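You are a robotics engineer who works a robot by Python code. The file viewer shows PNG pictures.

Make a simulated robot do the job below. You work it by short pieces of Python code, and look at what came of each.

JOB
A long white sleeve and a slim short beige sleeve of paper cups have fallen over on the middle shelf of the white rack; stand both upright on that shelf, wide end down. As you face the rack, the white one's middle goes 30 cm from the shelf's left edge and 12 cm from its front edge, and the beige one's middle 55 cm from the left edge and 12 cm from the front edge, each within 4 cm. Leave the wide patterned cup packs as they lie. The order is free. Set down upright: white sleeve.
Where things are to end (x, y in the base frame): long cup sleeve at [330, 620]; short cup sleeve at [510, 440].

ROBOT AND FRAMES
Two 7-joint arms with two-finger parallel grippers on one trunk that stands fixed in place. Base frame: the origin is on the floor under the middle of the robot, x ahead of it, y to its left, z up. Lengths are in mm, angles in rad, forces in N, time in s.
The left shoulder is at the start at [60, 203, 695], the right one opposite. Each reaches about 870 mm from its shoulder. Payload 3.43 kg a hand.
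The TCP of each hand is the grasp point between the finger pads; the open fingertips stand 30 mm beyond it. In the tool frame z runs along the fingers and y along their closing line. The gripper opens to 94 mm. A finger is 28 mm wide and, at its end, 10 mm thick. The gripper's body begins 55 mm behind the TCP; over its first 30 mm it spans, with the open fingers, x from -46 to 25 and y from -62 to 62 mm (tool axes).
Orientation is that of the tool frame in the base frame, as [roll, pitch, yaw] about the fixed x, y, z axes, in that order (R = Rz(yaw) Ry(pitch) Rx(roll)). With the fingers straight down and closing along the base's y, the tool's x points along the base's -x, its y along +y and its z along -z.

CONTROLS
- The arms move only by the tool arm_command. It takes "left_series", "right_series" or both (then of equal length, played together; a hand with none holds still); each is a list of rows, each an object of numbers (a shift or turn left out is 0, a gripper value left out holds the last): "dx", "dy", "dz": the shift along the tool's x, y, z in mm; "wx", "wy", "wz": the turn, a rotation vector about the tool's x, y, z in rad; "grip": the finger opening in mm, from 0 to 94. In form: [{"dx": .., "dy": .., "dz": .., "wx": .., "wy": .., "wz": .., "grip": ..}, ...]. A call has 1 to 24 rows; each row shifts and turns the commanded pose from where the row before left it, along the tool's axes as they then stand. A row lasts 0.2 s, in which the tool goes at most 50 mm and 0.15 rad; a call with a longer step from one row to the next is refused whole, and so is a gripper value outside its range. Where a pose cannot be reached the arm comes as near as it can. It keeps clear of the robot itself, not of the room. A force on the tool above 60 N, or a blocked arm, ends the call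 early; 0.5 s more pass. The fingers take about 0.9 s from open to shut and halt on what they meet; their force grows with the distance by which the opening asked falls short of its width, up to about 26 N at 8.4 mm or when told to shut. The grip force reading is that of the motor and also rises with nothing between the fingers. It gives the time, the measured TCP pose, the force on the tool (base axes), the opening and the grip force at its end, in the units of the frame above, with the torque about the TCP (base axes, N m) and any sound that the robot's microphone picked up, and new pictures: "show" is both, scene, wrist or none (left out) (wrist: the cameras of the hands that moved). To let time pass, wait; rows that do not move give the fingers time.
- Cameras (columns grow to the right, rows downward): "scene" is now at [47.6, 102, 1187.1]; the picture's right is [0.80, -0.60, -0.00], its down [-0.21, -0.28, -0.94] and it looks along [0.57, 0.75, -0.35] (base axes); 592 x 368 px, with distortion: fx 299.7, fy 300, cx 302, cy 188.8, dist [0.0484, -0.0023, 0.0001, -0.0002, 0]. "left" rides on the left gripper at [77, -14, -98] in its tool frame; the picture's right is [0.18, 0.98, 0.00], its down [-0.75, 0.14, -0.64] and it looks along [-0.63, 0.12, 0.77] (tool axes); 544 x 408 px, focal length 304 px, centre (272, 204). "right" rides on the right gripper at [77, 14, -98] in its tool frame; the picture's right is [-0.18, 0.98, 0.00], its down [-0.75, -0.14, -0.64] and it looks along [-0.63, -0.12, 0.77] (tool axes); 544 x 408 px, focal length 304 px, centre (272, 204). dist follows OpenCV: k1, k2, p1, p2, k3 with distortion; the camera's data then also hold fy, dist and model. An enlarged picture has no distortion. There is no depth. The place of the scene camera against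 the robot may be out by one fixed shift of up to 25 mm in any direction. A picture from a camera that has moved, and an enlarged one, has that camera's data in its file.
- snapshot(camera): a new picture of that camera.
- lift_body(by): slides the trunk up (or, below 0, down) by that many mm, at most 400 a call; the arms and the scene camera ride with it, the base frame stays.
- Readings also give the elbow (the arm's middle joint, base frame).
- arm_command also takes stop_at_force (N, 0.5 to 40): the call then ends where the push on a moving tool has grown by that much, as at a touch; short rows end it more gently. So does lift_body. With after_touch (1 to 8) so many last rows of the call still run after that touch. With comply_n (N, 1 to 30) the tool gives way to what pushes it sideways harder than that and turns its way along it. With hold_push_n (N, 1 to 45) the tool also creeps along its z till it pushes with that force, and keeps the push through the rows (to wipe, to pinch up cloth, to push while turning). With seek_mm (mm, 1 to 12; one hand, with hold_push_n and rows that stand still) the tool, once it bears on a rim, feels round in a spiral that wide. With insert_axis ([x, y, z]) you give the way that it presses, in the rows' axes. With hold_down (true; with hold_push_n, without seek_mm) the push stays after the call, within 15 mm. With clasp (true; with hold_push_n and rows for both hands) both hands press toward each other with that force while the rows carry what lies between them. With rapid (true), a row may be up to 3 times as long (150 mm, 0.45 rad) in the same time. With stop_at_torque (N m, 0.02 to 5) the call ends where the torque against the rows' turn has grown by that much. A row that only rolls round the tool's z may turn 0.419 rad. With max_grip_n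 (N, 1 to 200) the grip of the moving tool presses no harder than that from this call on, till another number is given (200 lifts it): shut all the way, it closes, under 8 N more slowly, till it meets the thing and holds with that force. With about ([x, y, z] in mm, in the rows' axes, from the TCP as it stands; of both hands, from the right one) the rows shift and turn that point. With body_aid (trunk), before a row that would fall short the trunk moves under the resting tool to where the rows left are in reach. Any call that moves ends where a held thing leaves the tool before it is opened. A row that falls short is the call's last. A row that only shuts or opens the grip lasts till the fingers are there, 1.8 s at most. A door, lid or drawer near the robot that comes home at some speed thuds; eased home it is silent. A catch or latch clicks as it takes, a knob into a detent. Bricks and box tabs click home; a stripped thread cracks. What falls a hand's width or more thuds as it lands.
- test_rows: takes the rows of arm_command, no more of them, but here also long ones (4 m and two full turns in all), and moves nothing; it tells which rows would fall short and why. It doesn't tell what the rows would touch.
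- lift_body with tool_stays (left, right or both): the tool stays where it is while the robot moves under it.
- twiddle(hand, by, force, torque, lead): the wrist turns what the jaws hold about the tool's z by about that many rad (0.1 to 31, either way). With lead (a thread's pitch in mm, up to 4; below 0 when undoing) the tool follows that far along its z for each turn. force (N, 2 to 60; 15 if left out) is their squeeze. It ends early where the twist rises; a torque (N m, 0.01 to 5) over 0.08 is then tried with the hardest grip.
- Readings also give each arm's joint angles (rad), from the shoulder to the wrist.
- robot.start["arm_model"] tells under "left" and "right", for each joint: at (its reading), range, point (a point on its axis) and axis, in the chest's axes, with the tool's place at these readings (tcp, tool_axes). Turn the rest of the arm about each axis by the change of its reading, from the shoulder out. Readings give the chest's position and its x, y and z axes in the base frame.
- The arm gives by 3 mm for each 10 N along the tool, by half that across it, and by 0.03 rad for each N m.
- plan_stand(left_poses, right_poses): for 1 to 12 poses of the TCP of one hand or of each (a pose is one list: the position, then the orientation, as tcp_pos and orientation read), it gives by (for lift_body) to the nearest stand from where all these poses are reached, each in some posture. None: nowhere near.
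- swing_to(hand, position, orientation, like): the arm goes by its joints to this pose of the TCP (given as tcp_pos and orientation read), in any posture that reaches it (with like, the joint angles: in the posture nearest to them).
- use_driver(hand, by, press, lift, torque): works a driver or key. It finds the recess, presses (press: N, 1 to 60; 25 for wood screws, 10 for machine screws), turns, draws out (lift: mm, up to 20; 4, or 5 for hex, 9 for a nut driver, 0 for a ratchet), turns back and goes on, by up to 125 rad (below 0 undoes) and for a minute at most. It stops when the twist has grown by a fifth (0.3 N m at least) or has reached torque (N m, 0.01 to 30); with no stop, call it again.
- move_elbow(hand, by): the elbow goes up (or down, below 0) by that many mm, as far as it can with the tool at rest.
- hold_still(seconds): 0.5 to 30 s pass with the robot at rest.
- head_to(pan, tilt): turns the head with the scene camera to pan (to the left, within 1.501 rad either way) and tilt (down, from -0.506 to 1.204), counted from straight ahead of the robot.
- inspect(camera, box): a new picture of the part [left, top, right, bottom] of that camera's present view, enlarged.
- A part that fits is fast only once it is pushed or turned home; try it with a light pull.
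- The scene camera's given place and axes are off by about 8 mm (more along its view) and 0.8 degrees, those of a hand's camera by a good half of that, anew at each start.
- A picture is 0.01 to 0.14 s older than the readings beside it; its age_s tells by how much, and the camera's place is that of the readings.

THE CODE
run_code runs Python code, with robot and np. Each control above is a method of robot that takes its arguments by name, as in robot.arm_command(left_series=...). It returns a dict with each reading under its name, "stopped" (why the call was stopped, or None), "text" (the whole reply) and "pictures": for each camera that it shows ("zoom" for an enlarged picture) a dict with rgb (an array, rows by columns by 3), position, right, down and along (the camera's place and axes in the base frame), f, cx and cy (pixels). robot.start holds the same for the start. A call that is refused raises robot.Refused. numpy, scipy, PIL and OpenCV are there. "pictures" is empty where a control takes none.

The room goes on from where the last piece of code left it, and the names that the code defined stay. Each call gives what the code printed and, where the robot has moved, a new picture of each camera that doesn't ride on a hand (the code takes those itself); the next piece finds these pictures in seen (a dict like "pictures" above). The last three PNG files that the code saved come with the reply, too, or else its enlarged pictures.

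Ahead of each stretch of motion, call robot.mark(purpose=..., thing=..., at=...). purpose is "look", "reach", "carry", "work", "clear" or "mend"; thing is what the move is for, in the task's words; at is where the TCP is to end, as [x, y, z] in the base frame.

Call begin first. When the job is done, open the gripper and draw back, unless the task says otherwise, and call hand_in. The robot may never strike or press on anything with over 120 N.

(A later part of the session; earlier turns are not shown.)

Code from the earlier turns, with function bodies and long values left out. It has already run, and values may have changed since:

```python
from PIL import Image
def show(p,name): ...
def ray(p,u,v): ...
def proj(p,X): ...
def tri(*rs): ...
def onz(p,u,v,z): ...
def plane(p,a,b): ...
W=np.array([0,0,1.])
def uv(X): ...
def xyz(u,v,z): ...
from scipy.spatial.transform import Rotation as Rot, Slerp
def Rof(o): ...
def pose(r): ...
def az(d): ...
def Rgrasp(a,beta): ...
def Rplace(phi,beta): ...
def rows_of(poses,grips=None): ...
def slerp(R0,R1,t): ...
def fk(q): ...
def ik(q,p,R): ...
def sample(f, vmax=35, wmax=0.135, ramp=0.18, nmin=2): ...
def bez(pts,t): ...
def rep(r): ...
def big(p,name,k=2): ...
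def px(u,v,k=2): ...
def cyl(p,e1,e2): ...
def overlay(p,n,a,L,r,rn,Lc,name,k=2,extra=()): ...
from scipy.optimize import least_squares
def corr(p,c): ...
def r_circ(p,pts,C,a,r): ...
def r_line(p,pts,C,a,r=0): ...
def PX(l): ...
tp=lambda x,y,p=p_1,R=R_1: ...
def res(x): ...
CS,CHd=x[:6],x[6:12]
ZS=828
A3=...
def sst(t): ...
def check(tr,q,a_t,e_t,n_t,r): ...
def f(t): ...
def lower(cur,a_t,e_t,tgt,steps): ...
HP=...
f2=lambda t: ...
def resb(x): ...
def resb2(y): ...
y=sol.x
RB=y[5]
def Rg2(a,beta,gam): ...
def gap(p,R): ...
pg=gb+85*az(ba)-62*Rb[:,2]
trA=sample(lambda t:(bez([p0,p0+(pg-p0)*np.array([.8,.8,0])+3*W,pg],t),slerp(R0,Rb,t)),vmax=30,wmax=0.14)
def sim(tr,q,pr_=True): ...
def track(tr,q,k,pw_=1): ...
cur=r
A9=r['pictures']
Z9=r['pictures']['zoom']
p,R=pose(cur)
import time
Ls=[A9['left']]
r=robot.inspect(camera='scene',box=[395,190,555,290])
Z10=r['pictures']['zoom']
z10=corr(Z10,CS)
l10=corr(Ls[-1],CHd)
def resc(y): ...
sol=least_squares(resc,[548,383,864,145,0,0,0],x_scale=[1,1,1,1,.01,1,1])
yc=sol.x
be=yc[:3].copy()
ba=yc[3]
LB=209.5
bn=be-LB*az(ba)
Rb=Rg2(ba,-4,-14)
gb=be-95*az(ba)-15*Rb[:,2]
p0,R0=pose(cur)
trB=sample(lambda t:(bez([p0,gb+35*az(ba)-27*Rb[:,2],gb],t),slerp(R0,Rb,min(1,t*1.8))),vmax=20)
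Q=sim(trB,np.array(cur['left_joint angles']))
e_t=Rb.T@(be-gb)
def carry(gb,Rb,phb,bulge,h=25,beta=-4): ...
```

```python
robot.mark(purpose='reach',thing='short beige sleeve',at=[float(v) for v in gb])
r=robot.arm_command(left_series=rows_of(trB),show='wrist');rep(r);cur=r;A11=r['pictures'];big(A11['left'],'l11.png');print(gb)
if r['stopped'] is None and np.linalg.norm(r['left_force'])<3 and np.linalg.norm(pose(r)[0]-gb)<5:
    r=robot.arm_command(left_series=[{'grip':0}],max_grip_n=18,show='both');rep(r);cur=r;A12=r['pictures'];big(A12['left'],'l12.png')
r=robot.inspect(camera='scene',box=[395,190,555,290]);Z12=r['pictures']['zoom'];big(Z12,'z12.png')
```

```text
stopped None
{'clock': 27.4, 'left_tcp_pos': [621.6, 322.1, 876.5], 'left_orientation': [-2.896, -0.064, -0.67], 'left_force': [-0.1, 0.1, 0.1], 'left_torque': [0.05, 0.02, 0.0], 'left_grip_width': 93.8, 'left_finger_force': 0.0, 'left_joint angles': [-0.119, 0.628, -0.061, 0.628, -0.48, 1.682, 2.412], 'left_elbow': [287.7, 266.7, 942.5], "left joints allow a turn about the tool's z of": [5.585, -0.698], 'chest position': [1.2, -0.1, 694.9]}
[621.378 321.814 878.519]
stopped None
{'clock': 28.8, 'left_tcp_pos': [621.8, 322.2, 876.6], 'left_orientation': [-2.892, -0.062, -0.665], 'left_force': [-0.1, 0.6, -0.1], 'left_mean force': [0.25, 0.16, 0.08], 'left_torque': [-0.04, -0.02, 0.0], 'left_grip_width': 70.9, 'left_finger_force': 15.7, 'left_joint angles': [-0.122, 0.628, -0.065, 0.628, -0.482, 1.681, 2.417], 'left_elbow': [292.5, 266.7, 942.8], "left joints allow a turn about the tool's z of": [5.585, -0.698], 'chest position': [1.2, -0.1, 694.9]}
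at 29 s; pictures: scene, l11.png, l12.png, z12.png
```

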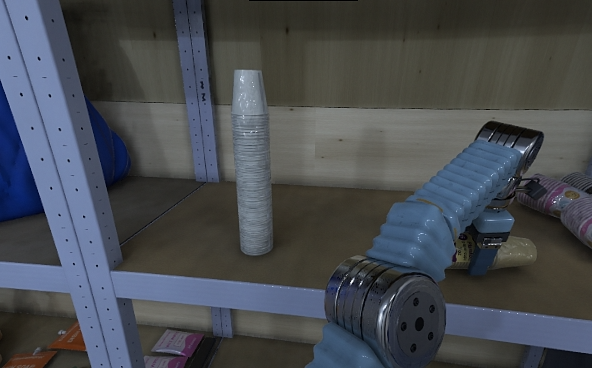

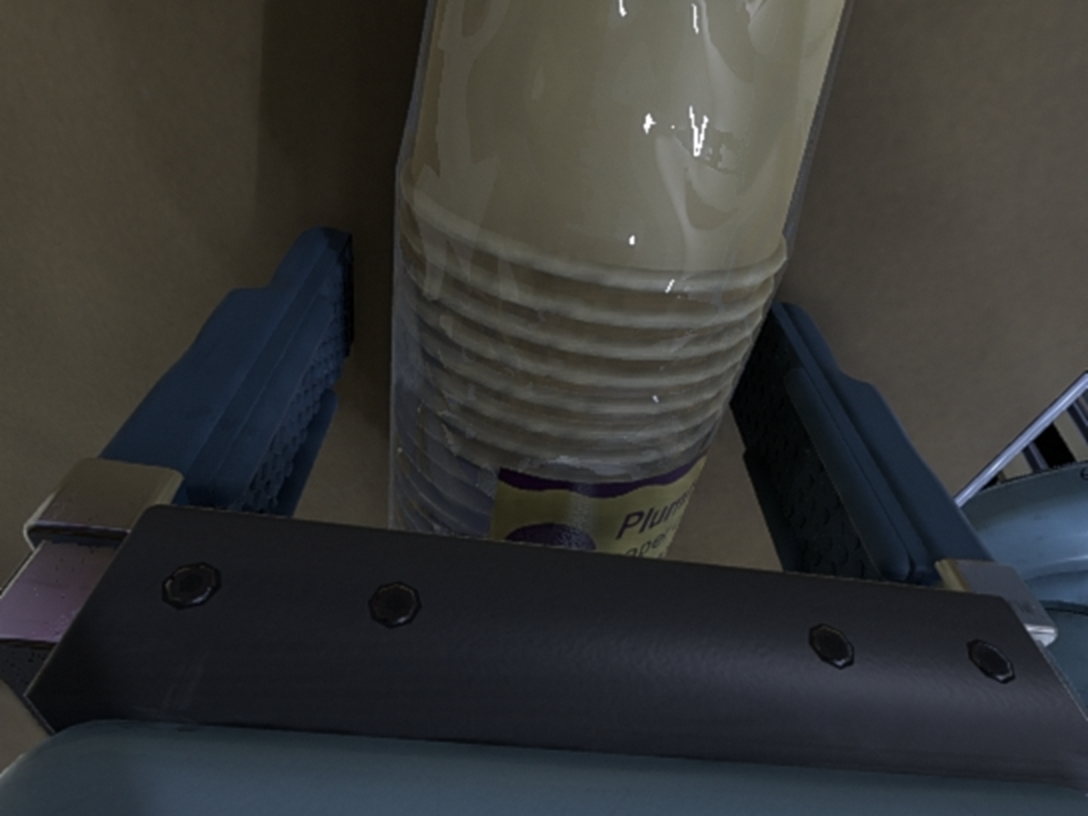

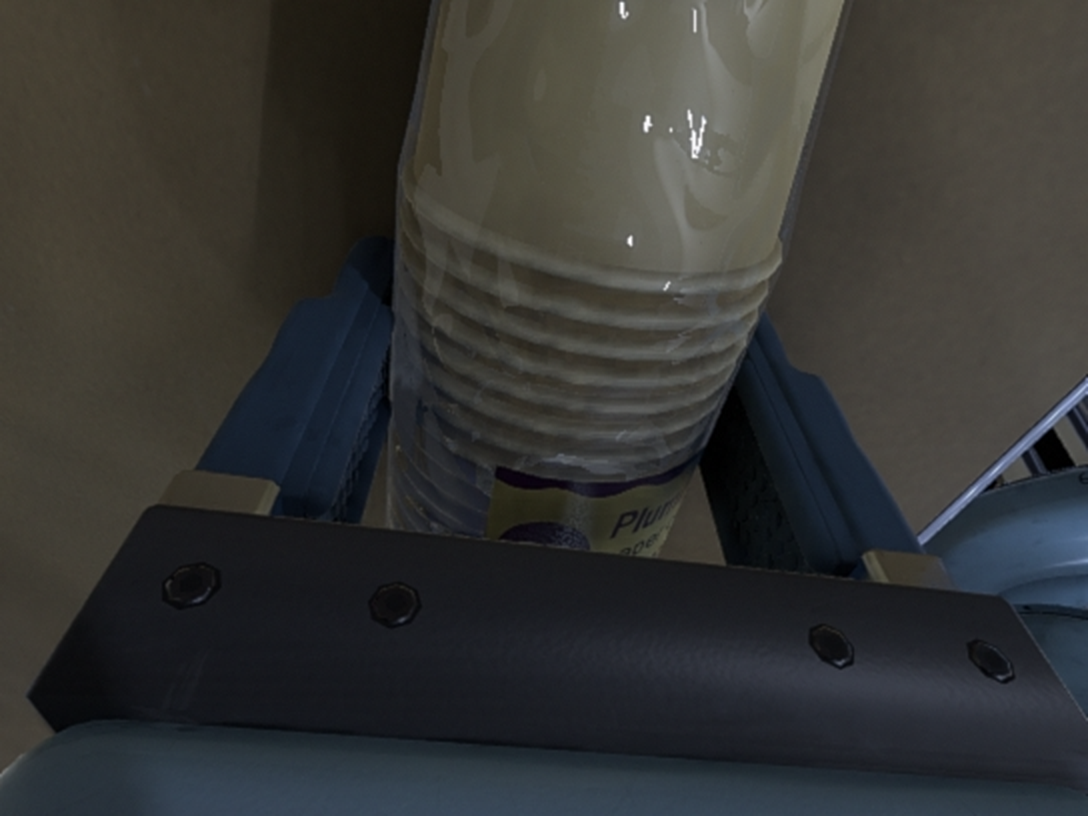

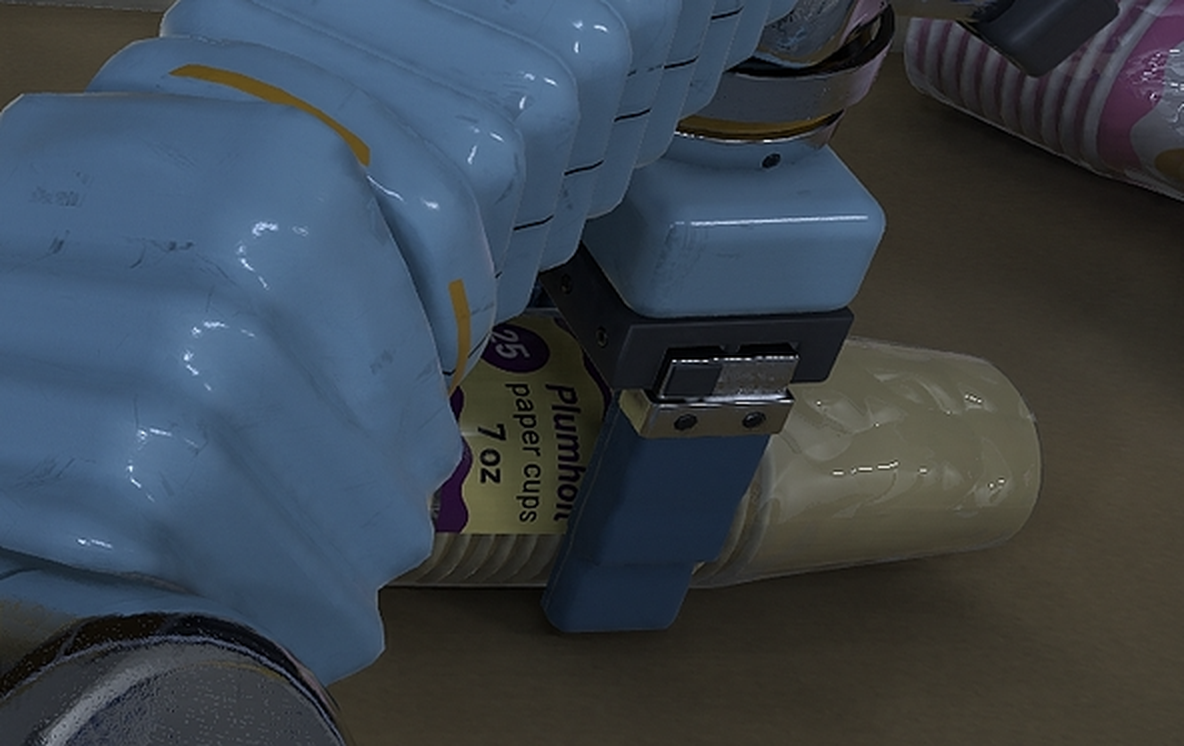

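```python
p0,R0=pose(cur)
a_t=R0.T@az(ba);e_t=R0.T@(be-p0);n_t=R0.T@(bn-p0);print(a_t,e_t)
l12=corr(A12['left'],CHd)
d,t,half,nm=cyl(l12,(px(398,170),px(386,525)),(px(782,270),px(659,557)));print('axis by picture',R0.T@d,R0.T@(l12['position']+t*35.5/np.sin(half)-p0))
l3=corr(A3['left'],CHd);d3,_,_,_=cyl(l3,(px(351,2),px(400,528)),(px(1030,150),px(633,553)));print('white for reference',Rof([3.141,0.343,-1.902]).T@d3)
a_t[1]=0;a_t/=np.linalg.norm(a_t);e_t[1]=0;n_t[1]=0
beta=np.degrees(np.arcsin(a_t[2]))
trC,pb,Rpb=carry(p0,R0,16,10,h=28,beta=beta)
check(trC,cur['left_joint angles'],a_t,e_t,n_t,RB)
print('gap white',min(np.hypot((p+HP@R.T)[:,0]-330,(p+HP@R.T)[:,1]-621).min()-36 for p,R in trC),'hand zmin',[round((p+HP@R.T)[:,2].min()-ZS) for p,R in trC+[(pb,Rpb)]])
rest=[(pb,Rpb),(pb-40*az(16)+10*W,Rpb),(pb-80*az(16)+25*W,Rpb),(pb-140*az(16)+60*W,Rpb)]
print(robot.test_rows(left_series=rows_of(trC+rest))['text'])
QQ,em=track(trC+rest,cur['left_joint angles'],0.012);print(QQ[-6:].round(2),em)
```

```text
[-0.998  0.001 -0.064] [-94.694   0.206   6.909]
axis by picture [-0.997  0.006 -0.071] [70.021 -1.7   16.417]
white for reference [-0.944 -0.002  0.33 ]
[212. 668. 877.] low 1 wide [118. 658. 864.] nar [326. 686. 864.] wr [ 206.  616. 1075.] 649 el [ 16. 395. 946.] [-0.1  0.6 -0.1  0.6 -0.5  1.7  2.4] 0.0
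[205. 663. 887.] low 10 wide [111. 653. 874.] nar [319. 681. 874.] wr [ 199.  611. 1085.] 648 el [ 10. 391. 951.] [-0.1  0.6 -0.1  0.7 -0.5  1.7  2.4] 0.0
[188. 655. 905.] low 29 wide [ 94. 646. 892.] nar [302. 674. 893.] wr [ 180.  603. 1103.] 647 el [ -3. 384. 961.] [-0.1  0.5 -0.1  0.7 -0.5  1.7  2.4] 0.0
[168. 652. 922.] low 38 wide [ 76. 643. 901.] nar [283. 671. 919.] wr [ 146.  592. 1116.] 634 el [-39. 369. 982.] [-0.1  0.4 -0.1  0.8 -0.5  1.6  2.4] 0.0
[153. 650. 932.] low 39 wide [ 63. 642. 902.] nar [267. 669. 943.] wr [ 111.  581. 1121.] 617 el [-74. 353. 996.] [-0.1  0.3 -0.   1.  -0.4  1.5  2.4] 0.0
[141. 650. 940.] low 38 wide [ 55. 643. 900.] nar [253. 668. 963.] wr [  79.  573. 1120.] 601 el [-103.  338. 1005.] [-0.1  0.2 -0.   1.1 -0.4  1.3  2.4] 0.0
[130. 650. 946.] low 37 wide [ 48. 644. 897.] nar [239. 668. 981.] wr [  51.  565. 1115.] 585 el [-128.  323. 1011.] [-0.   0.1 -0.   1.2 -0.3  1.2  2.4] 0.0
[120. 650. 951.] low 35 wide [ 44. 645. 894.] nar [224. 669. 998.] wr [  25.  558. 1108.] 569 el [-148.  307. 1015.] [ 0.   0.  -0.1  1.3 -0.2  1.1  2.4] 0.0
[110. 651. 955.] low 33 wide [ 41. 647. 890.] nar [ 209.  670. 1014.] wr [   2.  552. 1098.] 553 el [-166.  293. 1017.] [ 0.  -0.  -0.1  1.4 -0.2  0.9  2.4] 0.0
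[101. 652. 959.] low 32 wide [ 40. 648. 887.] nar [ 193.  671. 1028.] wr [ -18.  544. 1086.] 536 el [-180.  279. 1018.] [ 0.  -0.1 -0.1  1.5 -0.1  0.8  2.4] 0.0
[ 93. 652. 962.] low 32 wide [ 39. 649. 883.] nar [ 176.  673. 1040.] wr [ -34.  537. 1073.] 519 el [-193.  266. 1018.] [ 0.1 -0.1 -0.1  1.6 -0.   0.7  2.4] 0.0
[ 85. 653. 964.] low 32 wide [ 40. 650. 881.] nar [ 159.  675. 1051.] wr [ -47.  529. 1058.] 502 el [-205.  255. 1017.] [ 0.  -0.2 -0.2  1.7  0.1  0.6  2.3] 0.0
[ 78. 654. 965.] low 32 wide [ 41. 652. 878.] nar [ 142.  676. 1060.] wr [ -57.  521. 1043.] 484 el [-215.  245. 1015.] [ 0.  -0.2 -0.2  1.7  0.1  0.4  2.3] 0.0
[ 71. 655. 966.] low 33 wide [ 42. 654. 876.] nar [ 124.  677. 1067.] wr [ -63.  512. 1027.] 466 el [-225.  238. 1012.] [-0.  -0.3 -0.2  1.8  0.2  0.3  2.3] 0.0
[ 64. 656. 967.] low 35 wide [ 44. 657. 874.] nar [ 107.  677. 1073.] wr [ -66.  504. 1010.] 448 el [-236.  234. 1008.] [-0.1 -0.3 -0.3  1.9  0.3  0.1  2.3] 0.0
[ 58. 658. 966.] low 36 wide [ 46. 660. 872.] nar [  90.  677. 1076.] wr [-66. 496. 993.] 430 el [-248.  235. 1003.] [-0.2 -0.3 -0.4  2.   0.3 -0.   2.3] 0.0
[ 52. 659. 964.] low 37 wide [ 47. 664. 870.] nar [  73.  675. 1077.] wr [-63. 489. 974.] 413 el [-259.  238.  997.] [-0.3 -0.3 -0.4  2.   0.3 -0.2  2.3] 0.0
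[ 46. 660. 959.] low 35 wide [ 49. 669. 865.] nar [  56.  673. 1074.] wr [-58. 483. 953.] 395 el [-266.  244.  992.] [-0.3 -0.4 -0.5  2.1  0.2 -0.3  2.4] 0.0
[ 43. 660. 950.] low 28 wide [ 49. 672. 856.] nar [  49.  672. 1065.] wr [-56. 481. 937.] 384 el [-268.  249.  990.] [-0.4 -0.4 -0.5  2.1  0.2 -0.4  2.4] 0.0
gap white 108.00021777403776 hand zmin [4, 14, 32, 47, 55, 61, 67, 72, 78, 83, 88, 94, 99, 99, 96, 92, 87, 68, 54, 26]
every row is in reach
[[-0.37 -0.36 -0.51  2.09  0.25 -0.35  2.36]
 [-0.42 -0.36 -0.56  2.13  0.21 -0.44  2.4 ]
 [-0.48 -0.35 -0.66  2.2   0.12 -0.52  2.47]
 [-0.36 -0.47 -0.5   2.28  0.23 -0.48  2.35]
 [-0.22 -0.59 -0.34  2.33  0.35 -0.41  2.26]
 [ 0.04 -0.76 -0.11  2.35  0.53 -0.21  2.18]] 9.915485685768525e-05
at 29 s; pictures: scene
```

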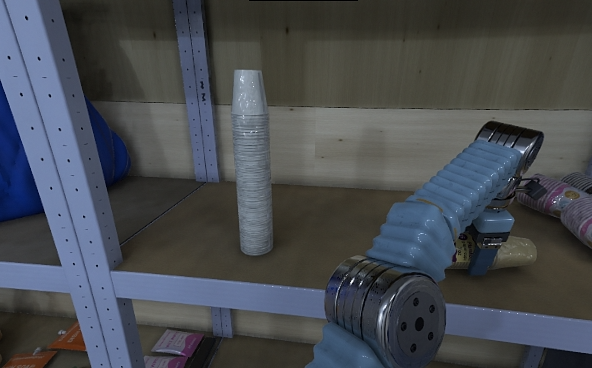

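```python
robot.mark(purpose='carry',thing='short beige sleeve',at=[float(v) for v in pb])
r=robot.arm_command(left_series=rows_of(trC),show='both');rep(r);cur=r;A13=r['pictures'];big(A13['left'],'l13.png')
p,R=pose(cur);print(R@a_t,p+R@e_t)
r=robot.inspect(camera='scene',box=[220,110,480,300]);Z13=r['pictures']['zoom']
overlay(corr(Z13,CS),p+R@n_t,R@a_t,LB,35.5,24.5,75,'o13.png')
```

```text
stopped None
{'clock': 32.9, 'left_tcp_pos': [498.8, 437.8, 950.0], 'left_orientation': [0.06, -1.505, -2.923], 'left_force': [-0.6, -0.4, -1.8], 'left_torque': [0.0, 0.03, 0.0], 'left_grip_width': 70.8, 'left_finger_force': 15.2, 'left_joint angles': [-0.428, -0.356, -0.567, 2.128, 0.229, -0.443, 2.389], 'left_elbow': [-15.7, 370.4, 986.5], "left joints allow a turn about the tool's z of": [6.283, -2.443], 'chest position': [0.4, 0.2, 694.9]}
[ 0.003 -0.003 -1.   ] [511.506 441.047 855.964]
at 33 s; pictures: scene, l13.png, o13.png
```

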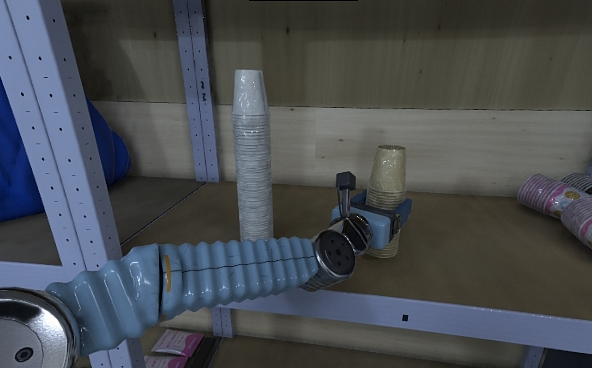

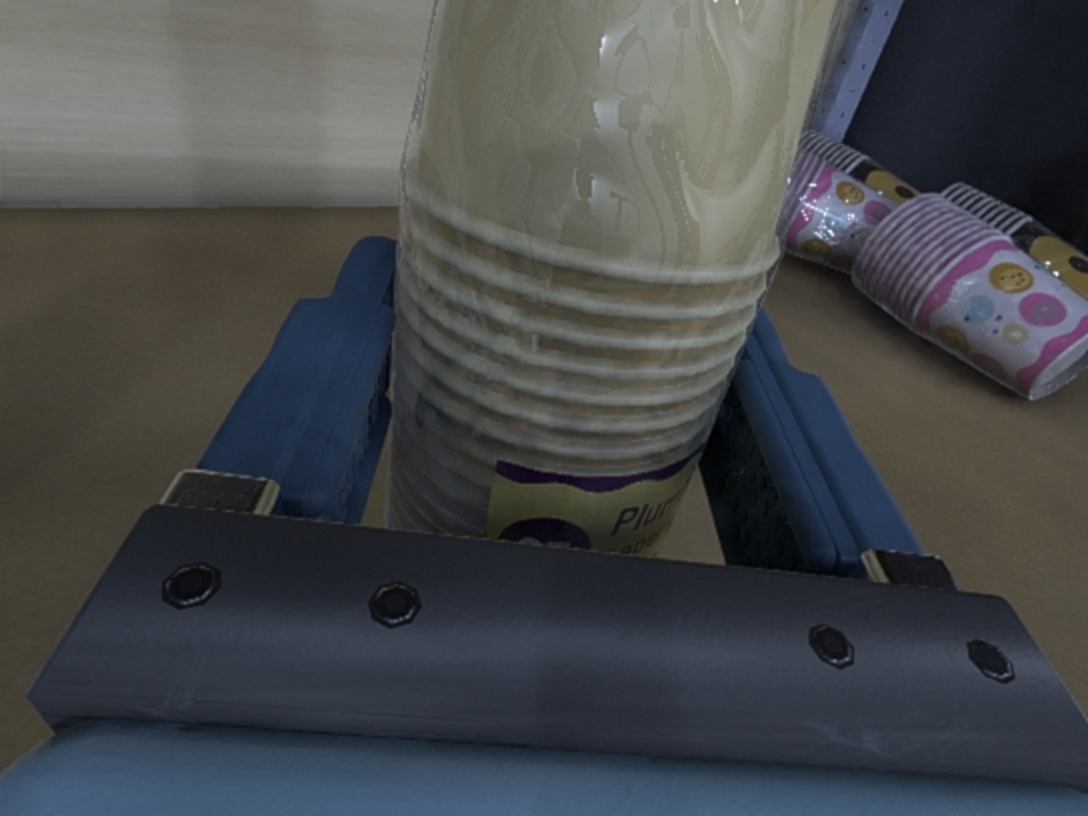

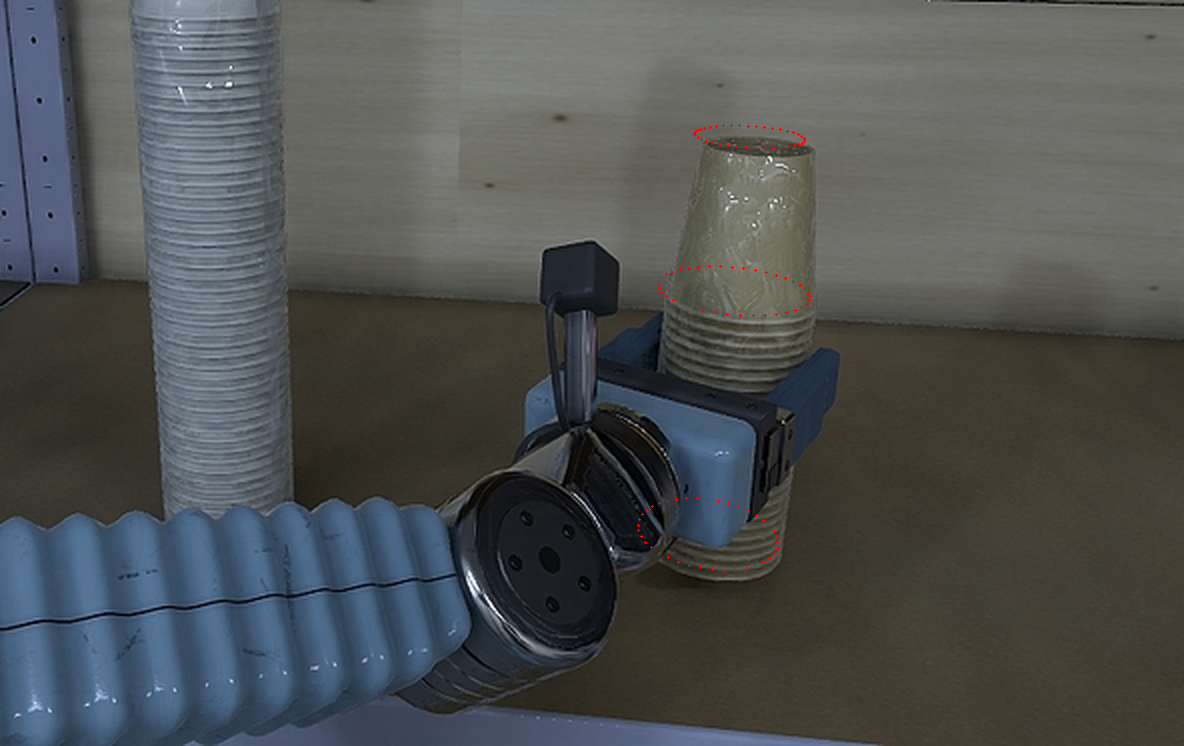

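```python
rows=lower(cur,a_t,e_t,[510,440],[5,5,5,5,3]+[2]*7)
r=robot.arm_command(left_series=rows,stop_at_force=3,show='both');rep(r);cur=r
p,R=pose(cur);print(R@a_t,p+R@e_t);A14=r['pictures'];big(A14['left'],'l14.png')
r=robot.inspect(camera='scene',box=[220,110,480,300]);Z14=r['pictures']['zoom']
overlay(corr(Z14,CS),p+R@n_t,R@a_t,LB,35.5,24.5,75,'o14.png')
pe=p-130*az(16)+70*W
trD=sample(lambda t:(bez([p,p-70*az(16)+15*W,pe],t),R),vmax=26)
QQ,em=track(trD,cur['left_joint angles'],0.012);print(QQ.round(2),em,[fk(q)[2][3].round() for q in QQ[[0,-1]]]);print(robot.test_rows(left_series=rows_of(trD))['text'])
```

```text
stopped stopped in row 7 (left hand): the force on the tool changed by as much as was asked; the commanded pose now lies on the row's line, as far along as the tool got
{'clock': 34.8, 'left_tcp_pos': [496.5, 434.2, 928.7], 'left_orientation': [0.059, -1.509, -2.921], 'left_force': [0.8, -0.8, -0.4], 'left_torque': [0.02, 0.01, -0.05], 'left_grip_width': 70.8, 'left_finger_force': 14.6, 'left_joint angles': [-0.473, -0.36, -0.63, 2.183, 0.168, -0.501, 2.433], 'left_elbow': [-14.5, 371.2, 988.5], "left joints allow a turn about the tool's z of": [6.283, -2.269], 'chest position': [0.4, 0.2, 694.8]}
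[-0.001 -0.004 -1.   ] [508.834 437.383 834.612]
[[-0.47 -0.36 -0.63  2.18  0.17 -0.5   2.43]
 [-0.44 -0.4  -0.59  2.21  0.2  -0.49  2.39]
 [-0.36 -0.47 -0.49  2.26  0.28 -0.47  2.32]
 [-0.28 -0.53 -0.39  2.29  0.36 -0.43  2.26]
 [-0.19 -0.59 -0.29  2.3   0.44 -0.37  2.21]
 [-0.09 -0.65 -0.2   2.3   0.52 -0.31  2.16]
 [ 0.02 -0.7  -0.11  2.29  0.59 -0.23  2.13]
 [ 0.07 -0.73 -0.08  2.28  0.62 -0.18  2.12]] 9.195223748335392e-05 [array([-11., 374., 985.]), array([-139.,  288.,  963.])]
every row is in reach
at 35 s; pictures: scene, l14.png, o14.png
```

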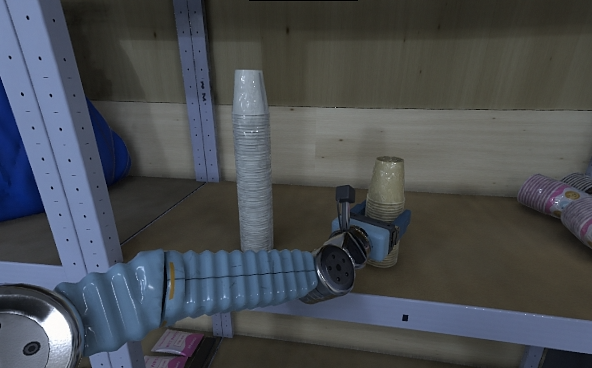

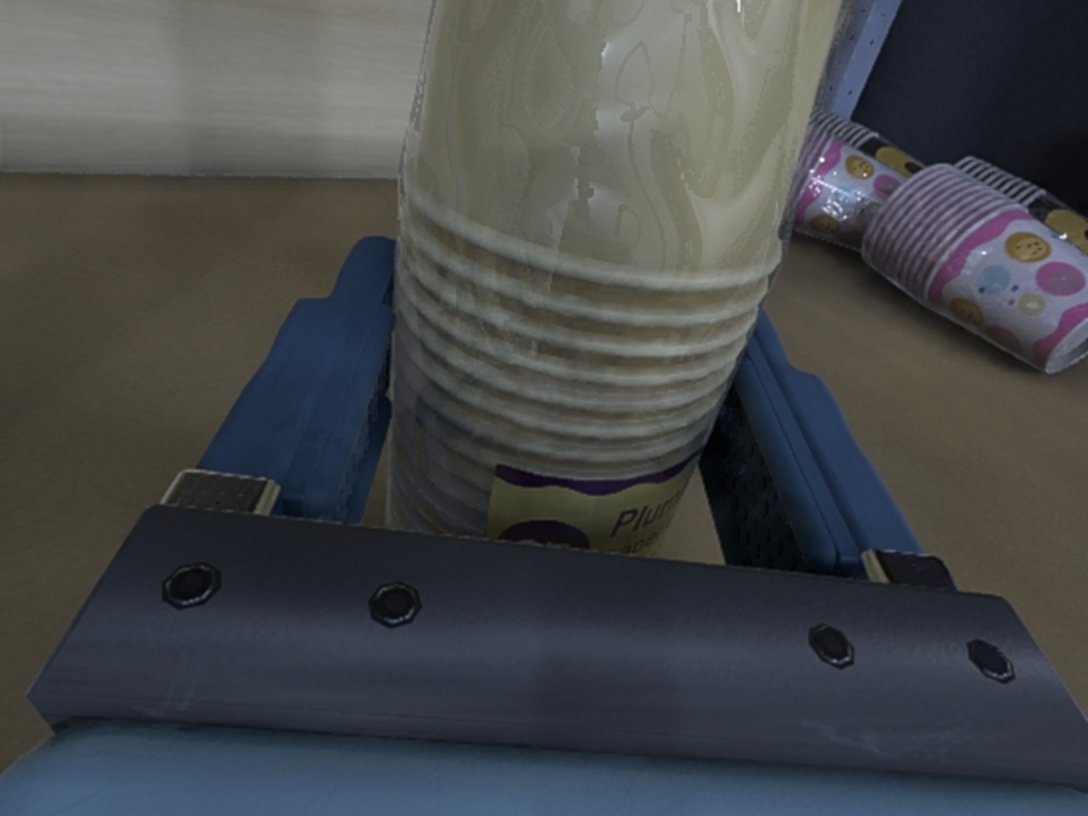

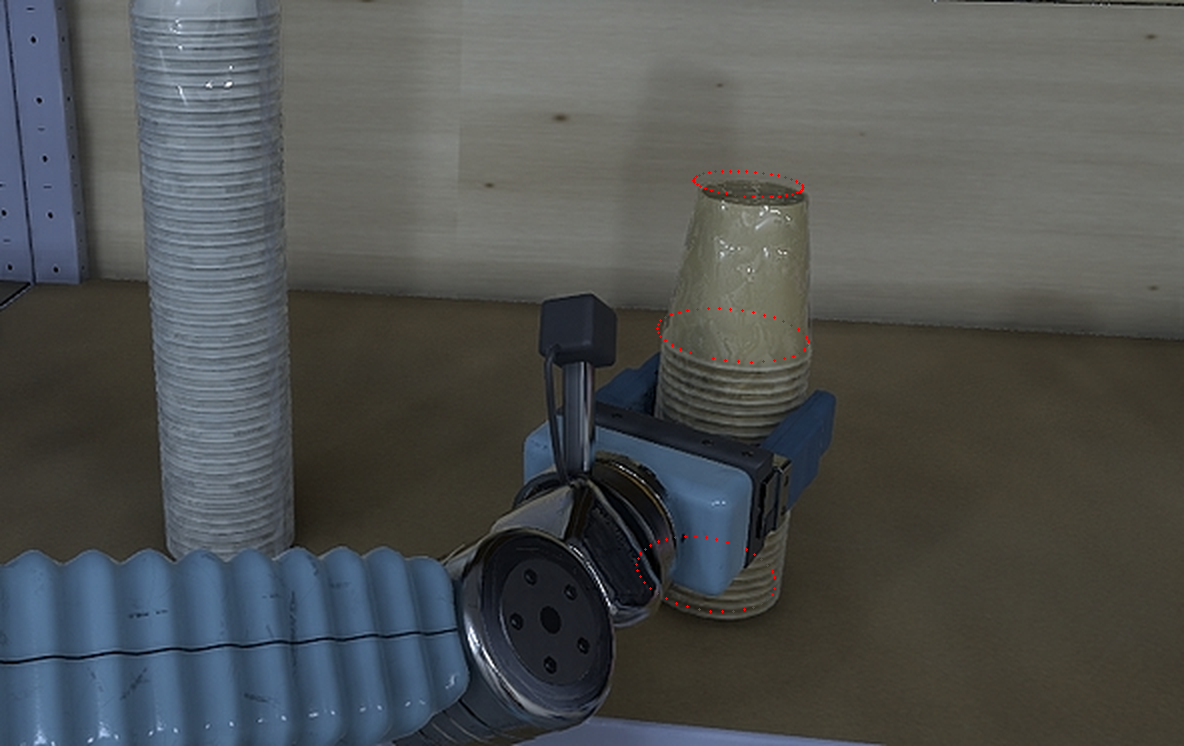

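```python
r=robot.hold_still(seconds=0.6);rep(r);cur=r
r=robot.inspect(camera='scene',box=[340,235,420,290]);big(r['pictures']['zoom'],'z15.png')
```

```text
stopped None
{'clock': 35.4, 'left_tcp_pos': [496.5, 434.2, 928.8], 'left_orientation': [0.054, -1.509, -2.915], 'left_force': [-0.2, -0.1, -0.7], 'left_mean force': [-0.01, 0.33, -1.13], 'left_torque': [0.05, 0.03, -0.02], 'left_grip_width': 70.8, 'left_finger_force': 14.9, 'left_joint angles': [-0.473, -0.36, -0.63, 2.183, 0.168, -0.501, 2.433], 'left_elbow': [-14.5, 371.2, 988.5], 'chest position': [0.4, 0.2, 694.9]}
at 35 s; pictures: scene, z15.png
```

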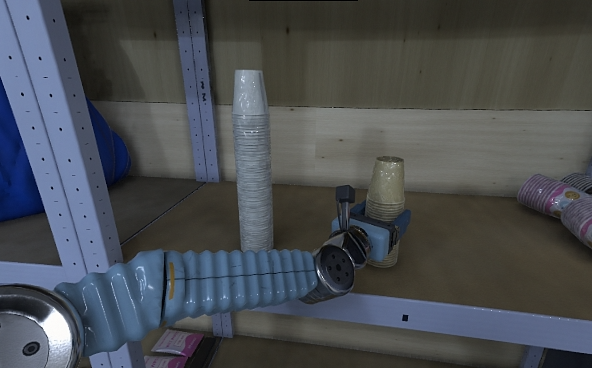

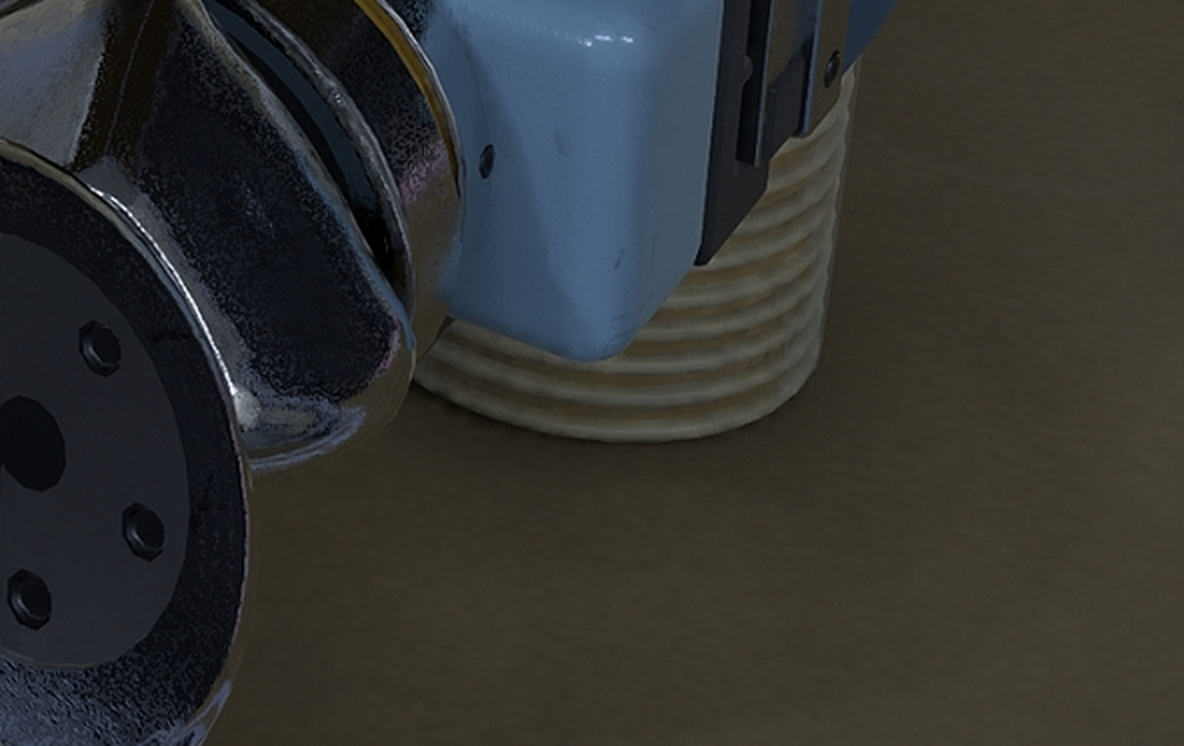

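```python
p,R=pose(cur)
rows=rows_of([(p-i*1.0*W,R) for i in range(12)])
r=robot.arm_command(left_series=rows,stop_at_force=3.5,show='both');rep(r);cur=r
p,R=pose(cur);print(R@a_t,p+R@e_t);A15=r['pictures'];big(A15['left'],'l15.png')
r=robot.inspect(camera='scene',box=[340,235,420,290]);big(r['pictures']['zoom'],'z16.png')
```

```text
stopped stopped in row 4 (left hand): the force on the tool changed by as much as was asked; the commanded pose now lies on the row's line, as far along as the tool got
{'clock': 36.7, 'left_tcp_pos': [497.6, 434.1, 927.9], 'left_orientation': [0.001, -1.505, -2.863], 'left_force': [-0.8, -0.4, 0.8], 'left_torque': [0.08, 0.01, -0.01], 'left_grip_width': 70.8, 'left_finger_force': 14.9, 'left_joint angles': [-0.48, -0.36, -0.639, 2.185, 0.155, -0.506, 2.436], 'left_elbow': [-13.9, 374.3, 987.8], "left joints allow a turn about the tool's z of": [6.283, -2.269], 'chest position': [1.3, 0.8, 694.0]}
[ 0.002  0.    -1.   ] [510.212 437.715 833.865]
at 37 s; pictures: scene, l15.png, z16.png
```

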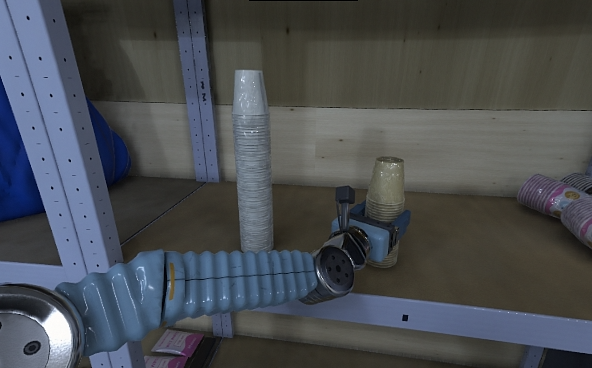

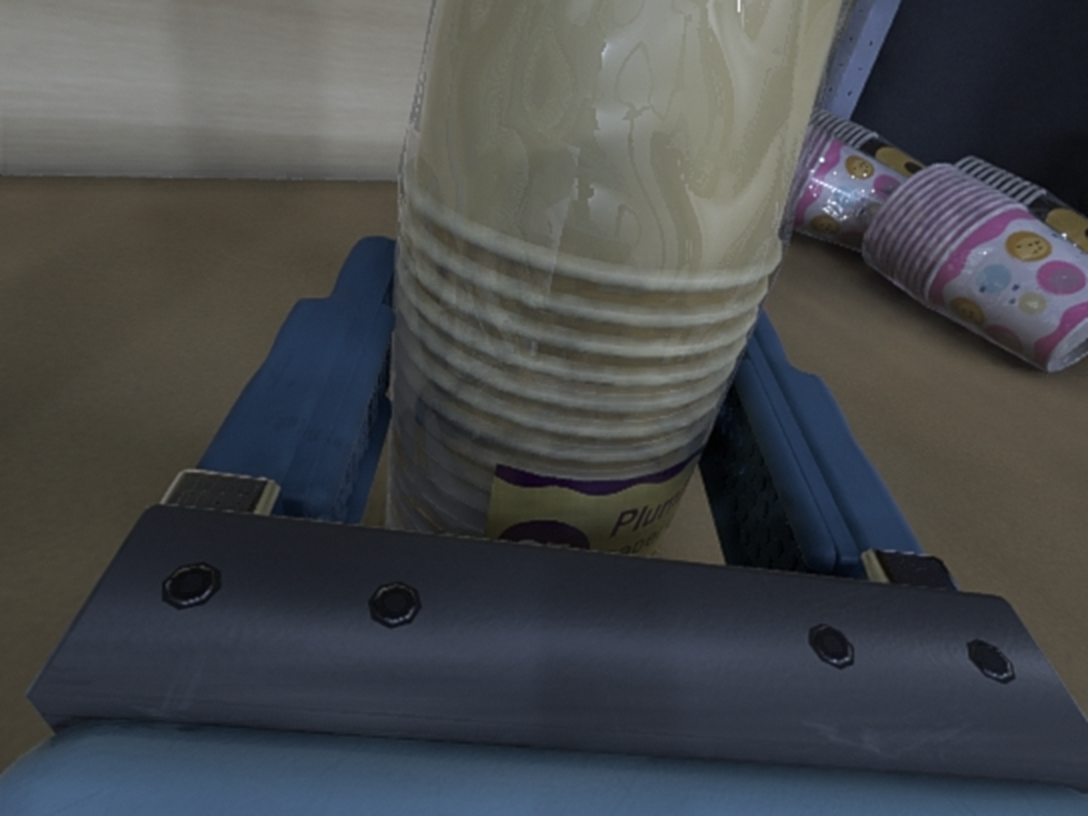

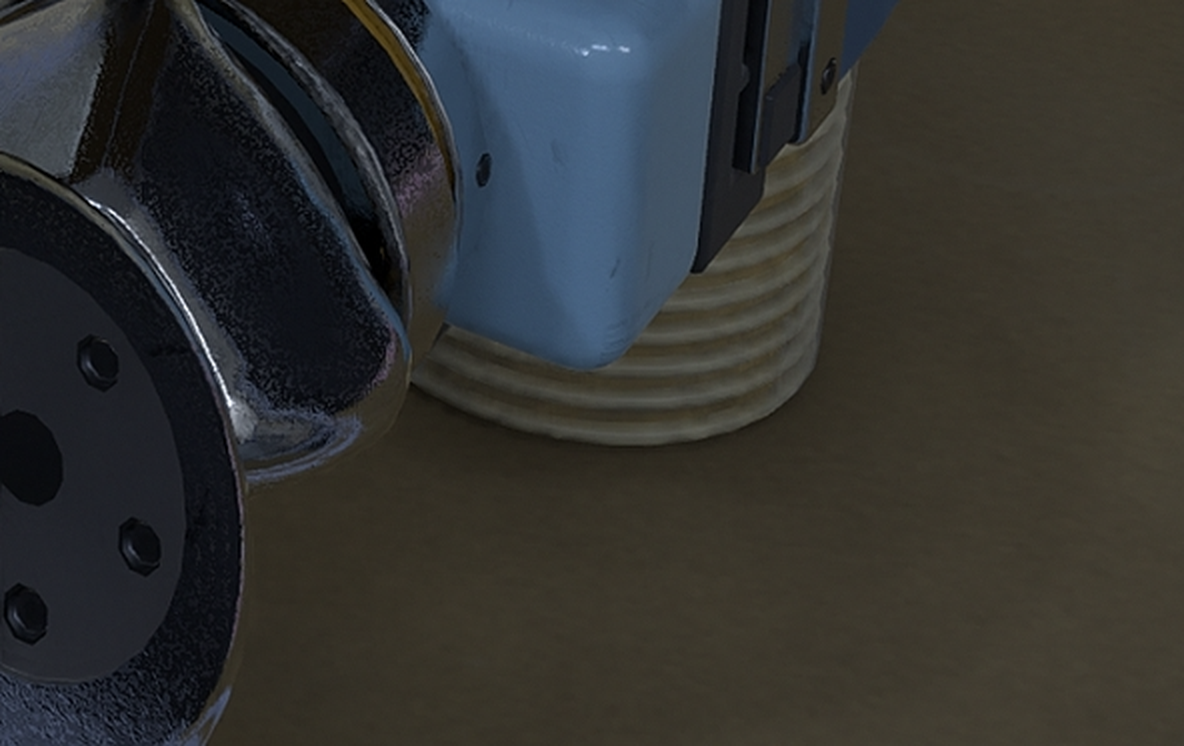

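```python
p,R=pose(cur);pe=p-140*az(16)+70*W
trD=sample(lambda t:(bez([p,p-70*az(16)+15*W,pe],t),R),vmax=26)
QQ,em=track(trD,cur['left_joint angles'],0.012);tx=robot.test_rows(left_series=rows_of(trD))['text'];print(QQ[-1],em,tx)
if 'every row' in tx and em<1e-3:
    robot.mark(purpose='clear',thing='short beige sleeve',at=[float(v) for v in pe])
    r=robot.arm_command(left_series=[{'grip':78},{'grip':94}]+rows_of(trD),show='both');rep(r);cur=r;A17=r['pictures']
    overlay(corr(A17['left'],CHd),np.array([510,440,ZS+212.]),-W,212,35.5,24.5,75,'l17.png')
    r=robot.inspect(camera='scene',box=[190,50,460,290]);Z17=corr(r['pictures']['zoom'],CS)
    overlay(Z17,np.array([510,440,ZS+212.]),-W,212,35.5,24.5,75,'o17.png')
    overlay(Z17,np.array([330,620,ZS+360.]),-W,360,36,23.5,73,'o18.png')
    sc=corr(A17['scene'],CS)
    print('left seam',uv(onz(sc,122,244,ZS)),uv(onz(sc,203,184,ZS)),'front',uv(onz(sc,115,270,ZS)),uv(onz(sc,500,310,ZS)),'targets',uv([330,620,0]),uv([510,438,0]))
```

```text
[ 0.081 -0.756 -0.068  2.302  0.63  -0.173  2.115] 8.318435331677953e-05 every row is in reach
stopped None
{'clock': 39.6, 'left_tcp_pos': [361.8, 396.9, 996.8], 'left_orientation': [0.01, -1.507, -2.871], 'left_force': [-0.7, -0.1, -0.1], 'left_torque': [0.0, 0.0, -0.03], 'left_grip_width': 93.8, 'left_finger_force': 0.1, 'left_joint angles': [0.094, -0.754, -0.059, 2.297, 0.627, -0.164, 2.126], 'left_elbow': [-147.0, 282.9, 959.0], "left joints allow a turn about the tool's z of": [5.061, -1.745], 'chest position': [1.0, 0.7, 694.0]}
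left seam [-504.965  642.704  828.   ] [-506.995 1042.606  828.   ] front [-452.479  554.754  828.   ] [229.97  551.662 828.   ] targets [-205.061  671.751    0.   ] [ 50.912 670.337   0.   ]
at 40 s; pictures: scene, l17.png, o17.png, o18.png
```

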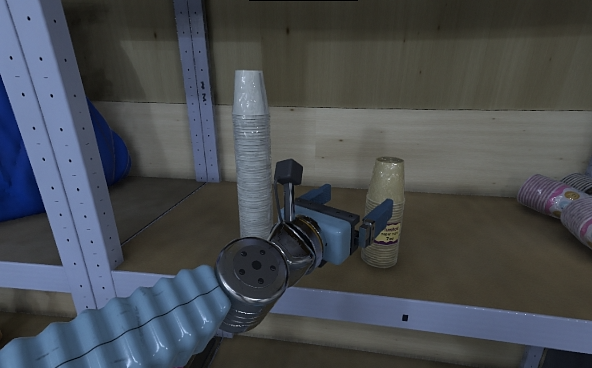

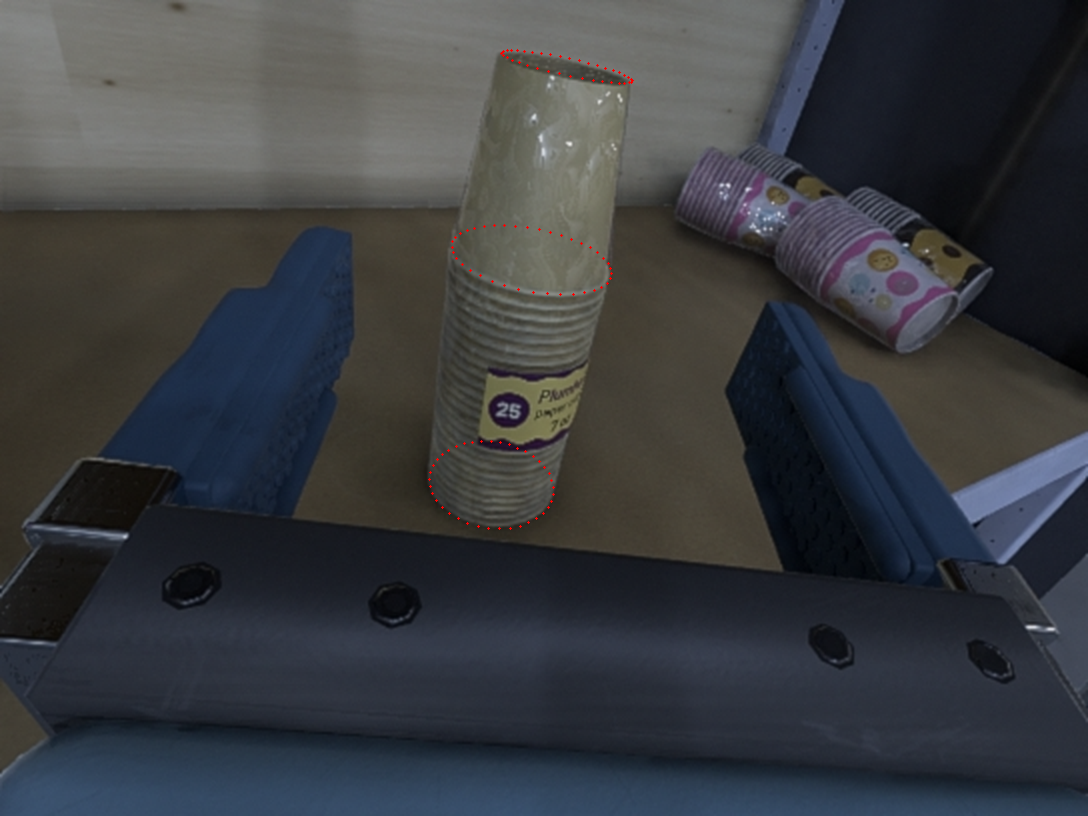

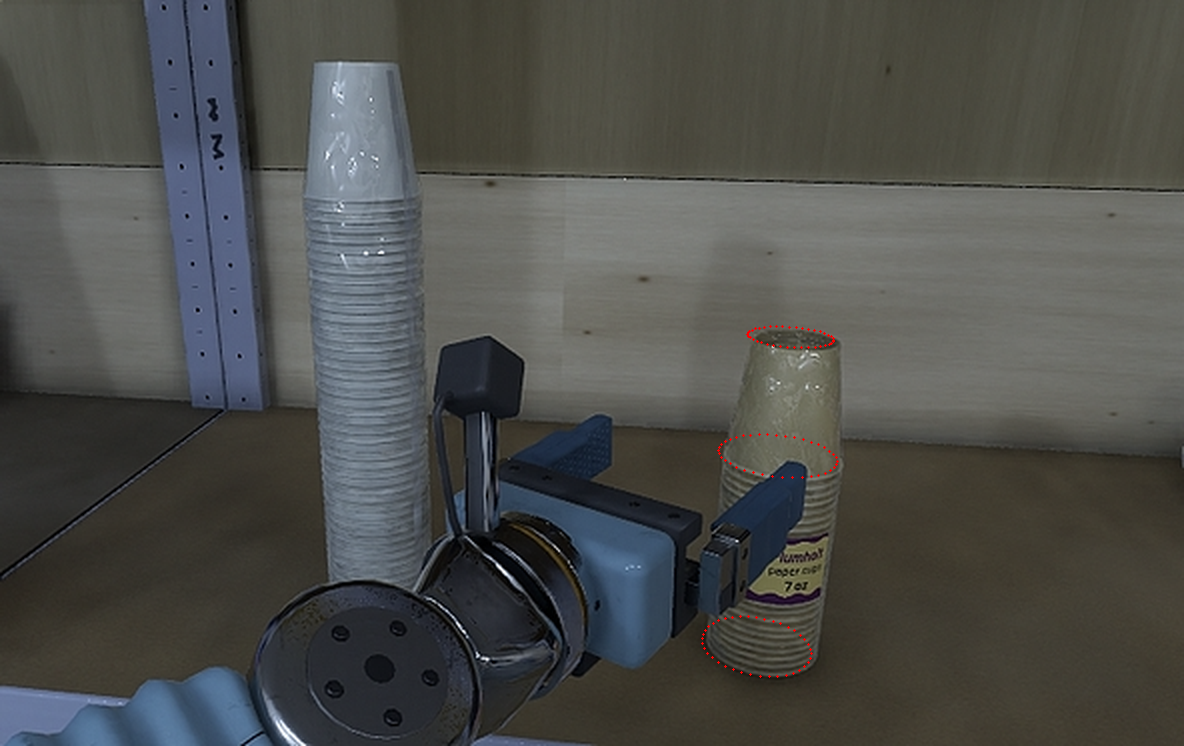

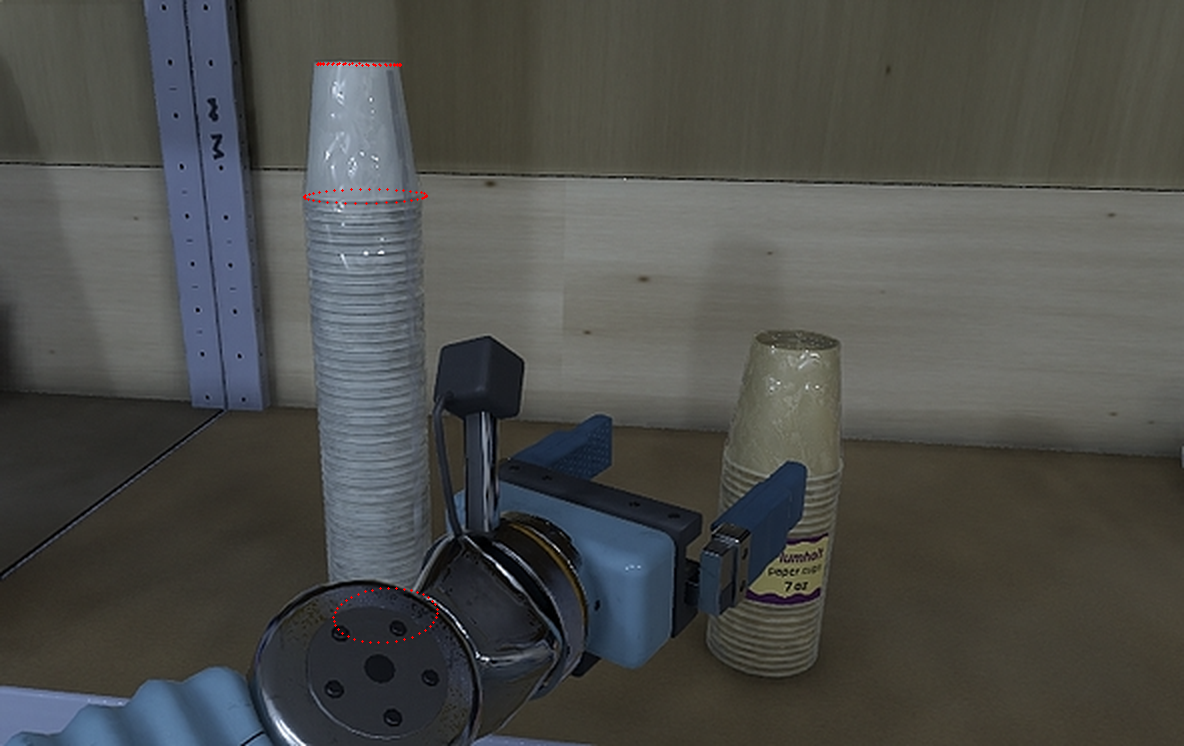

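Request:
hand_in()

```text
Handed in.
```

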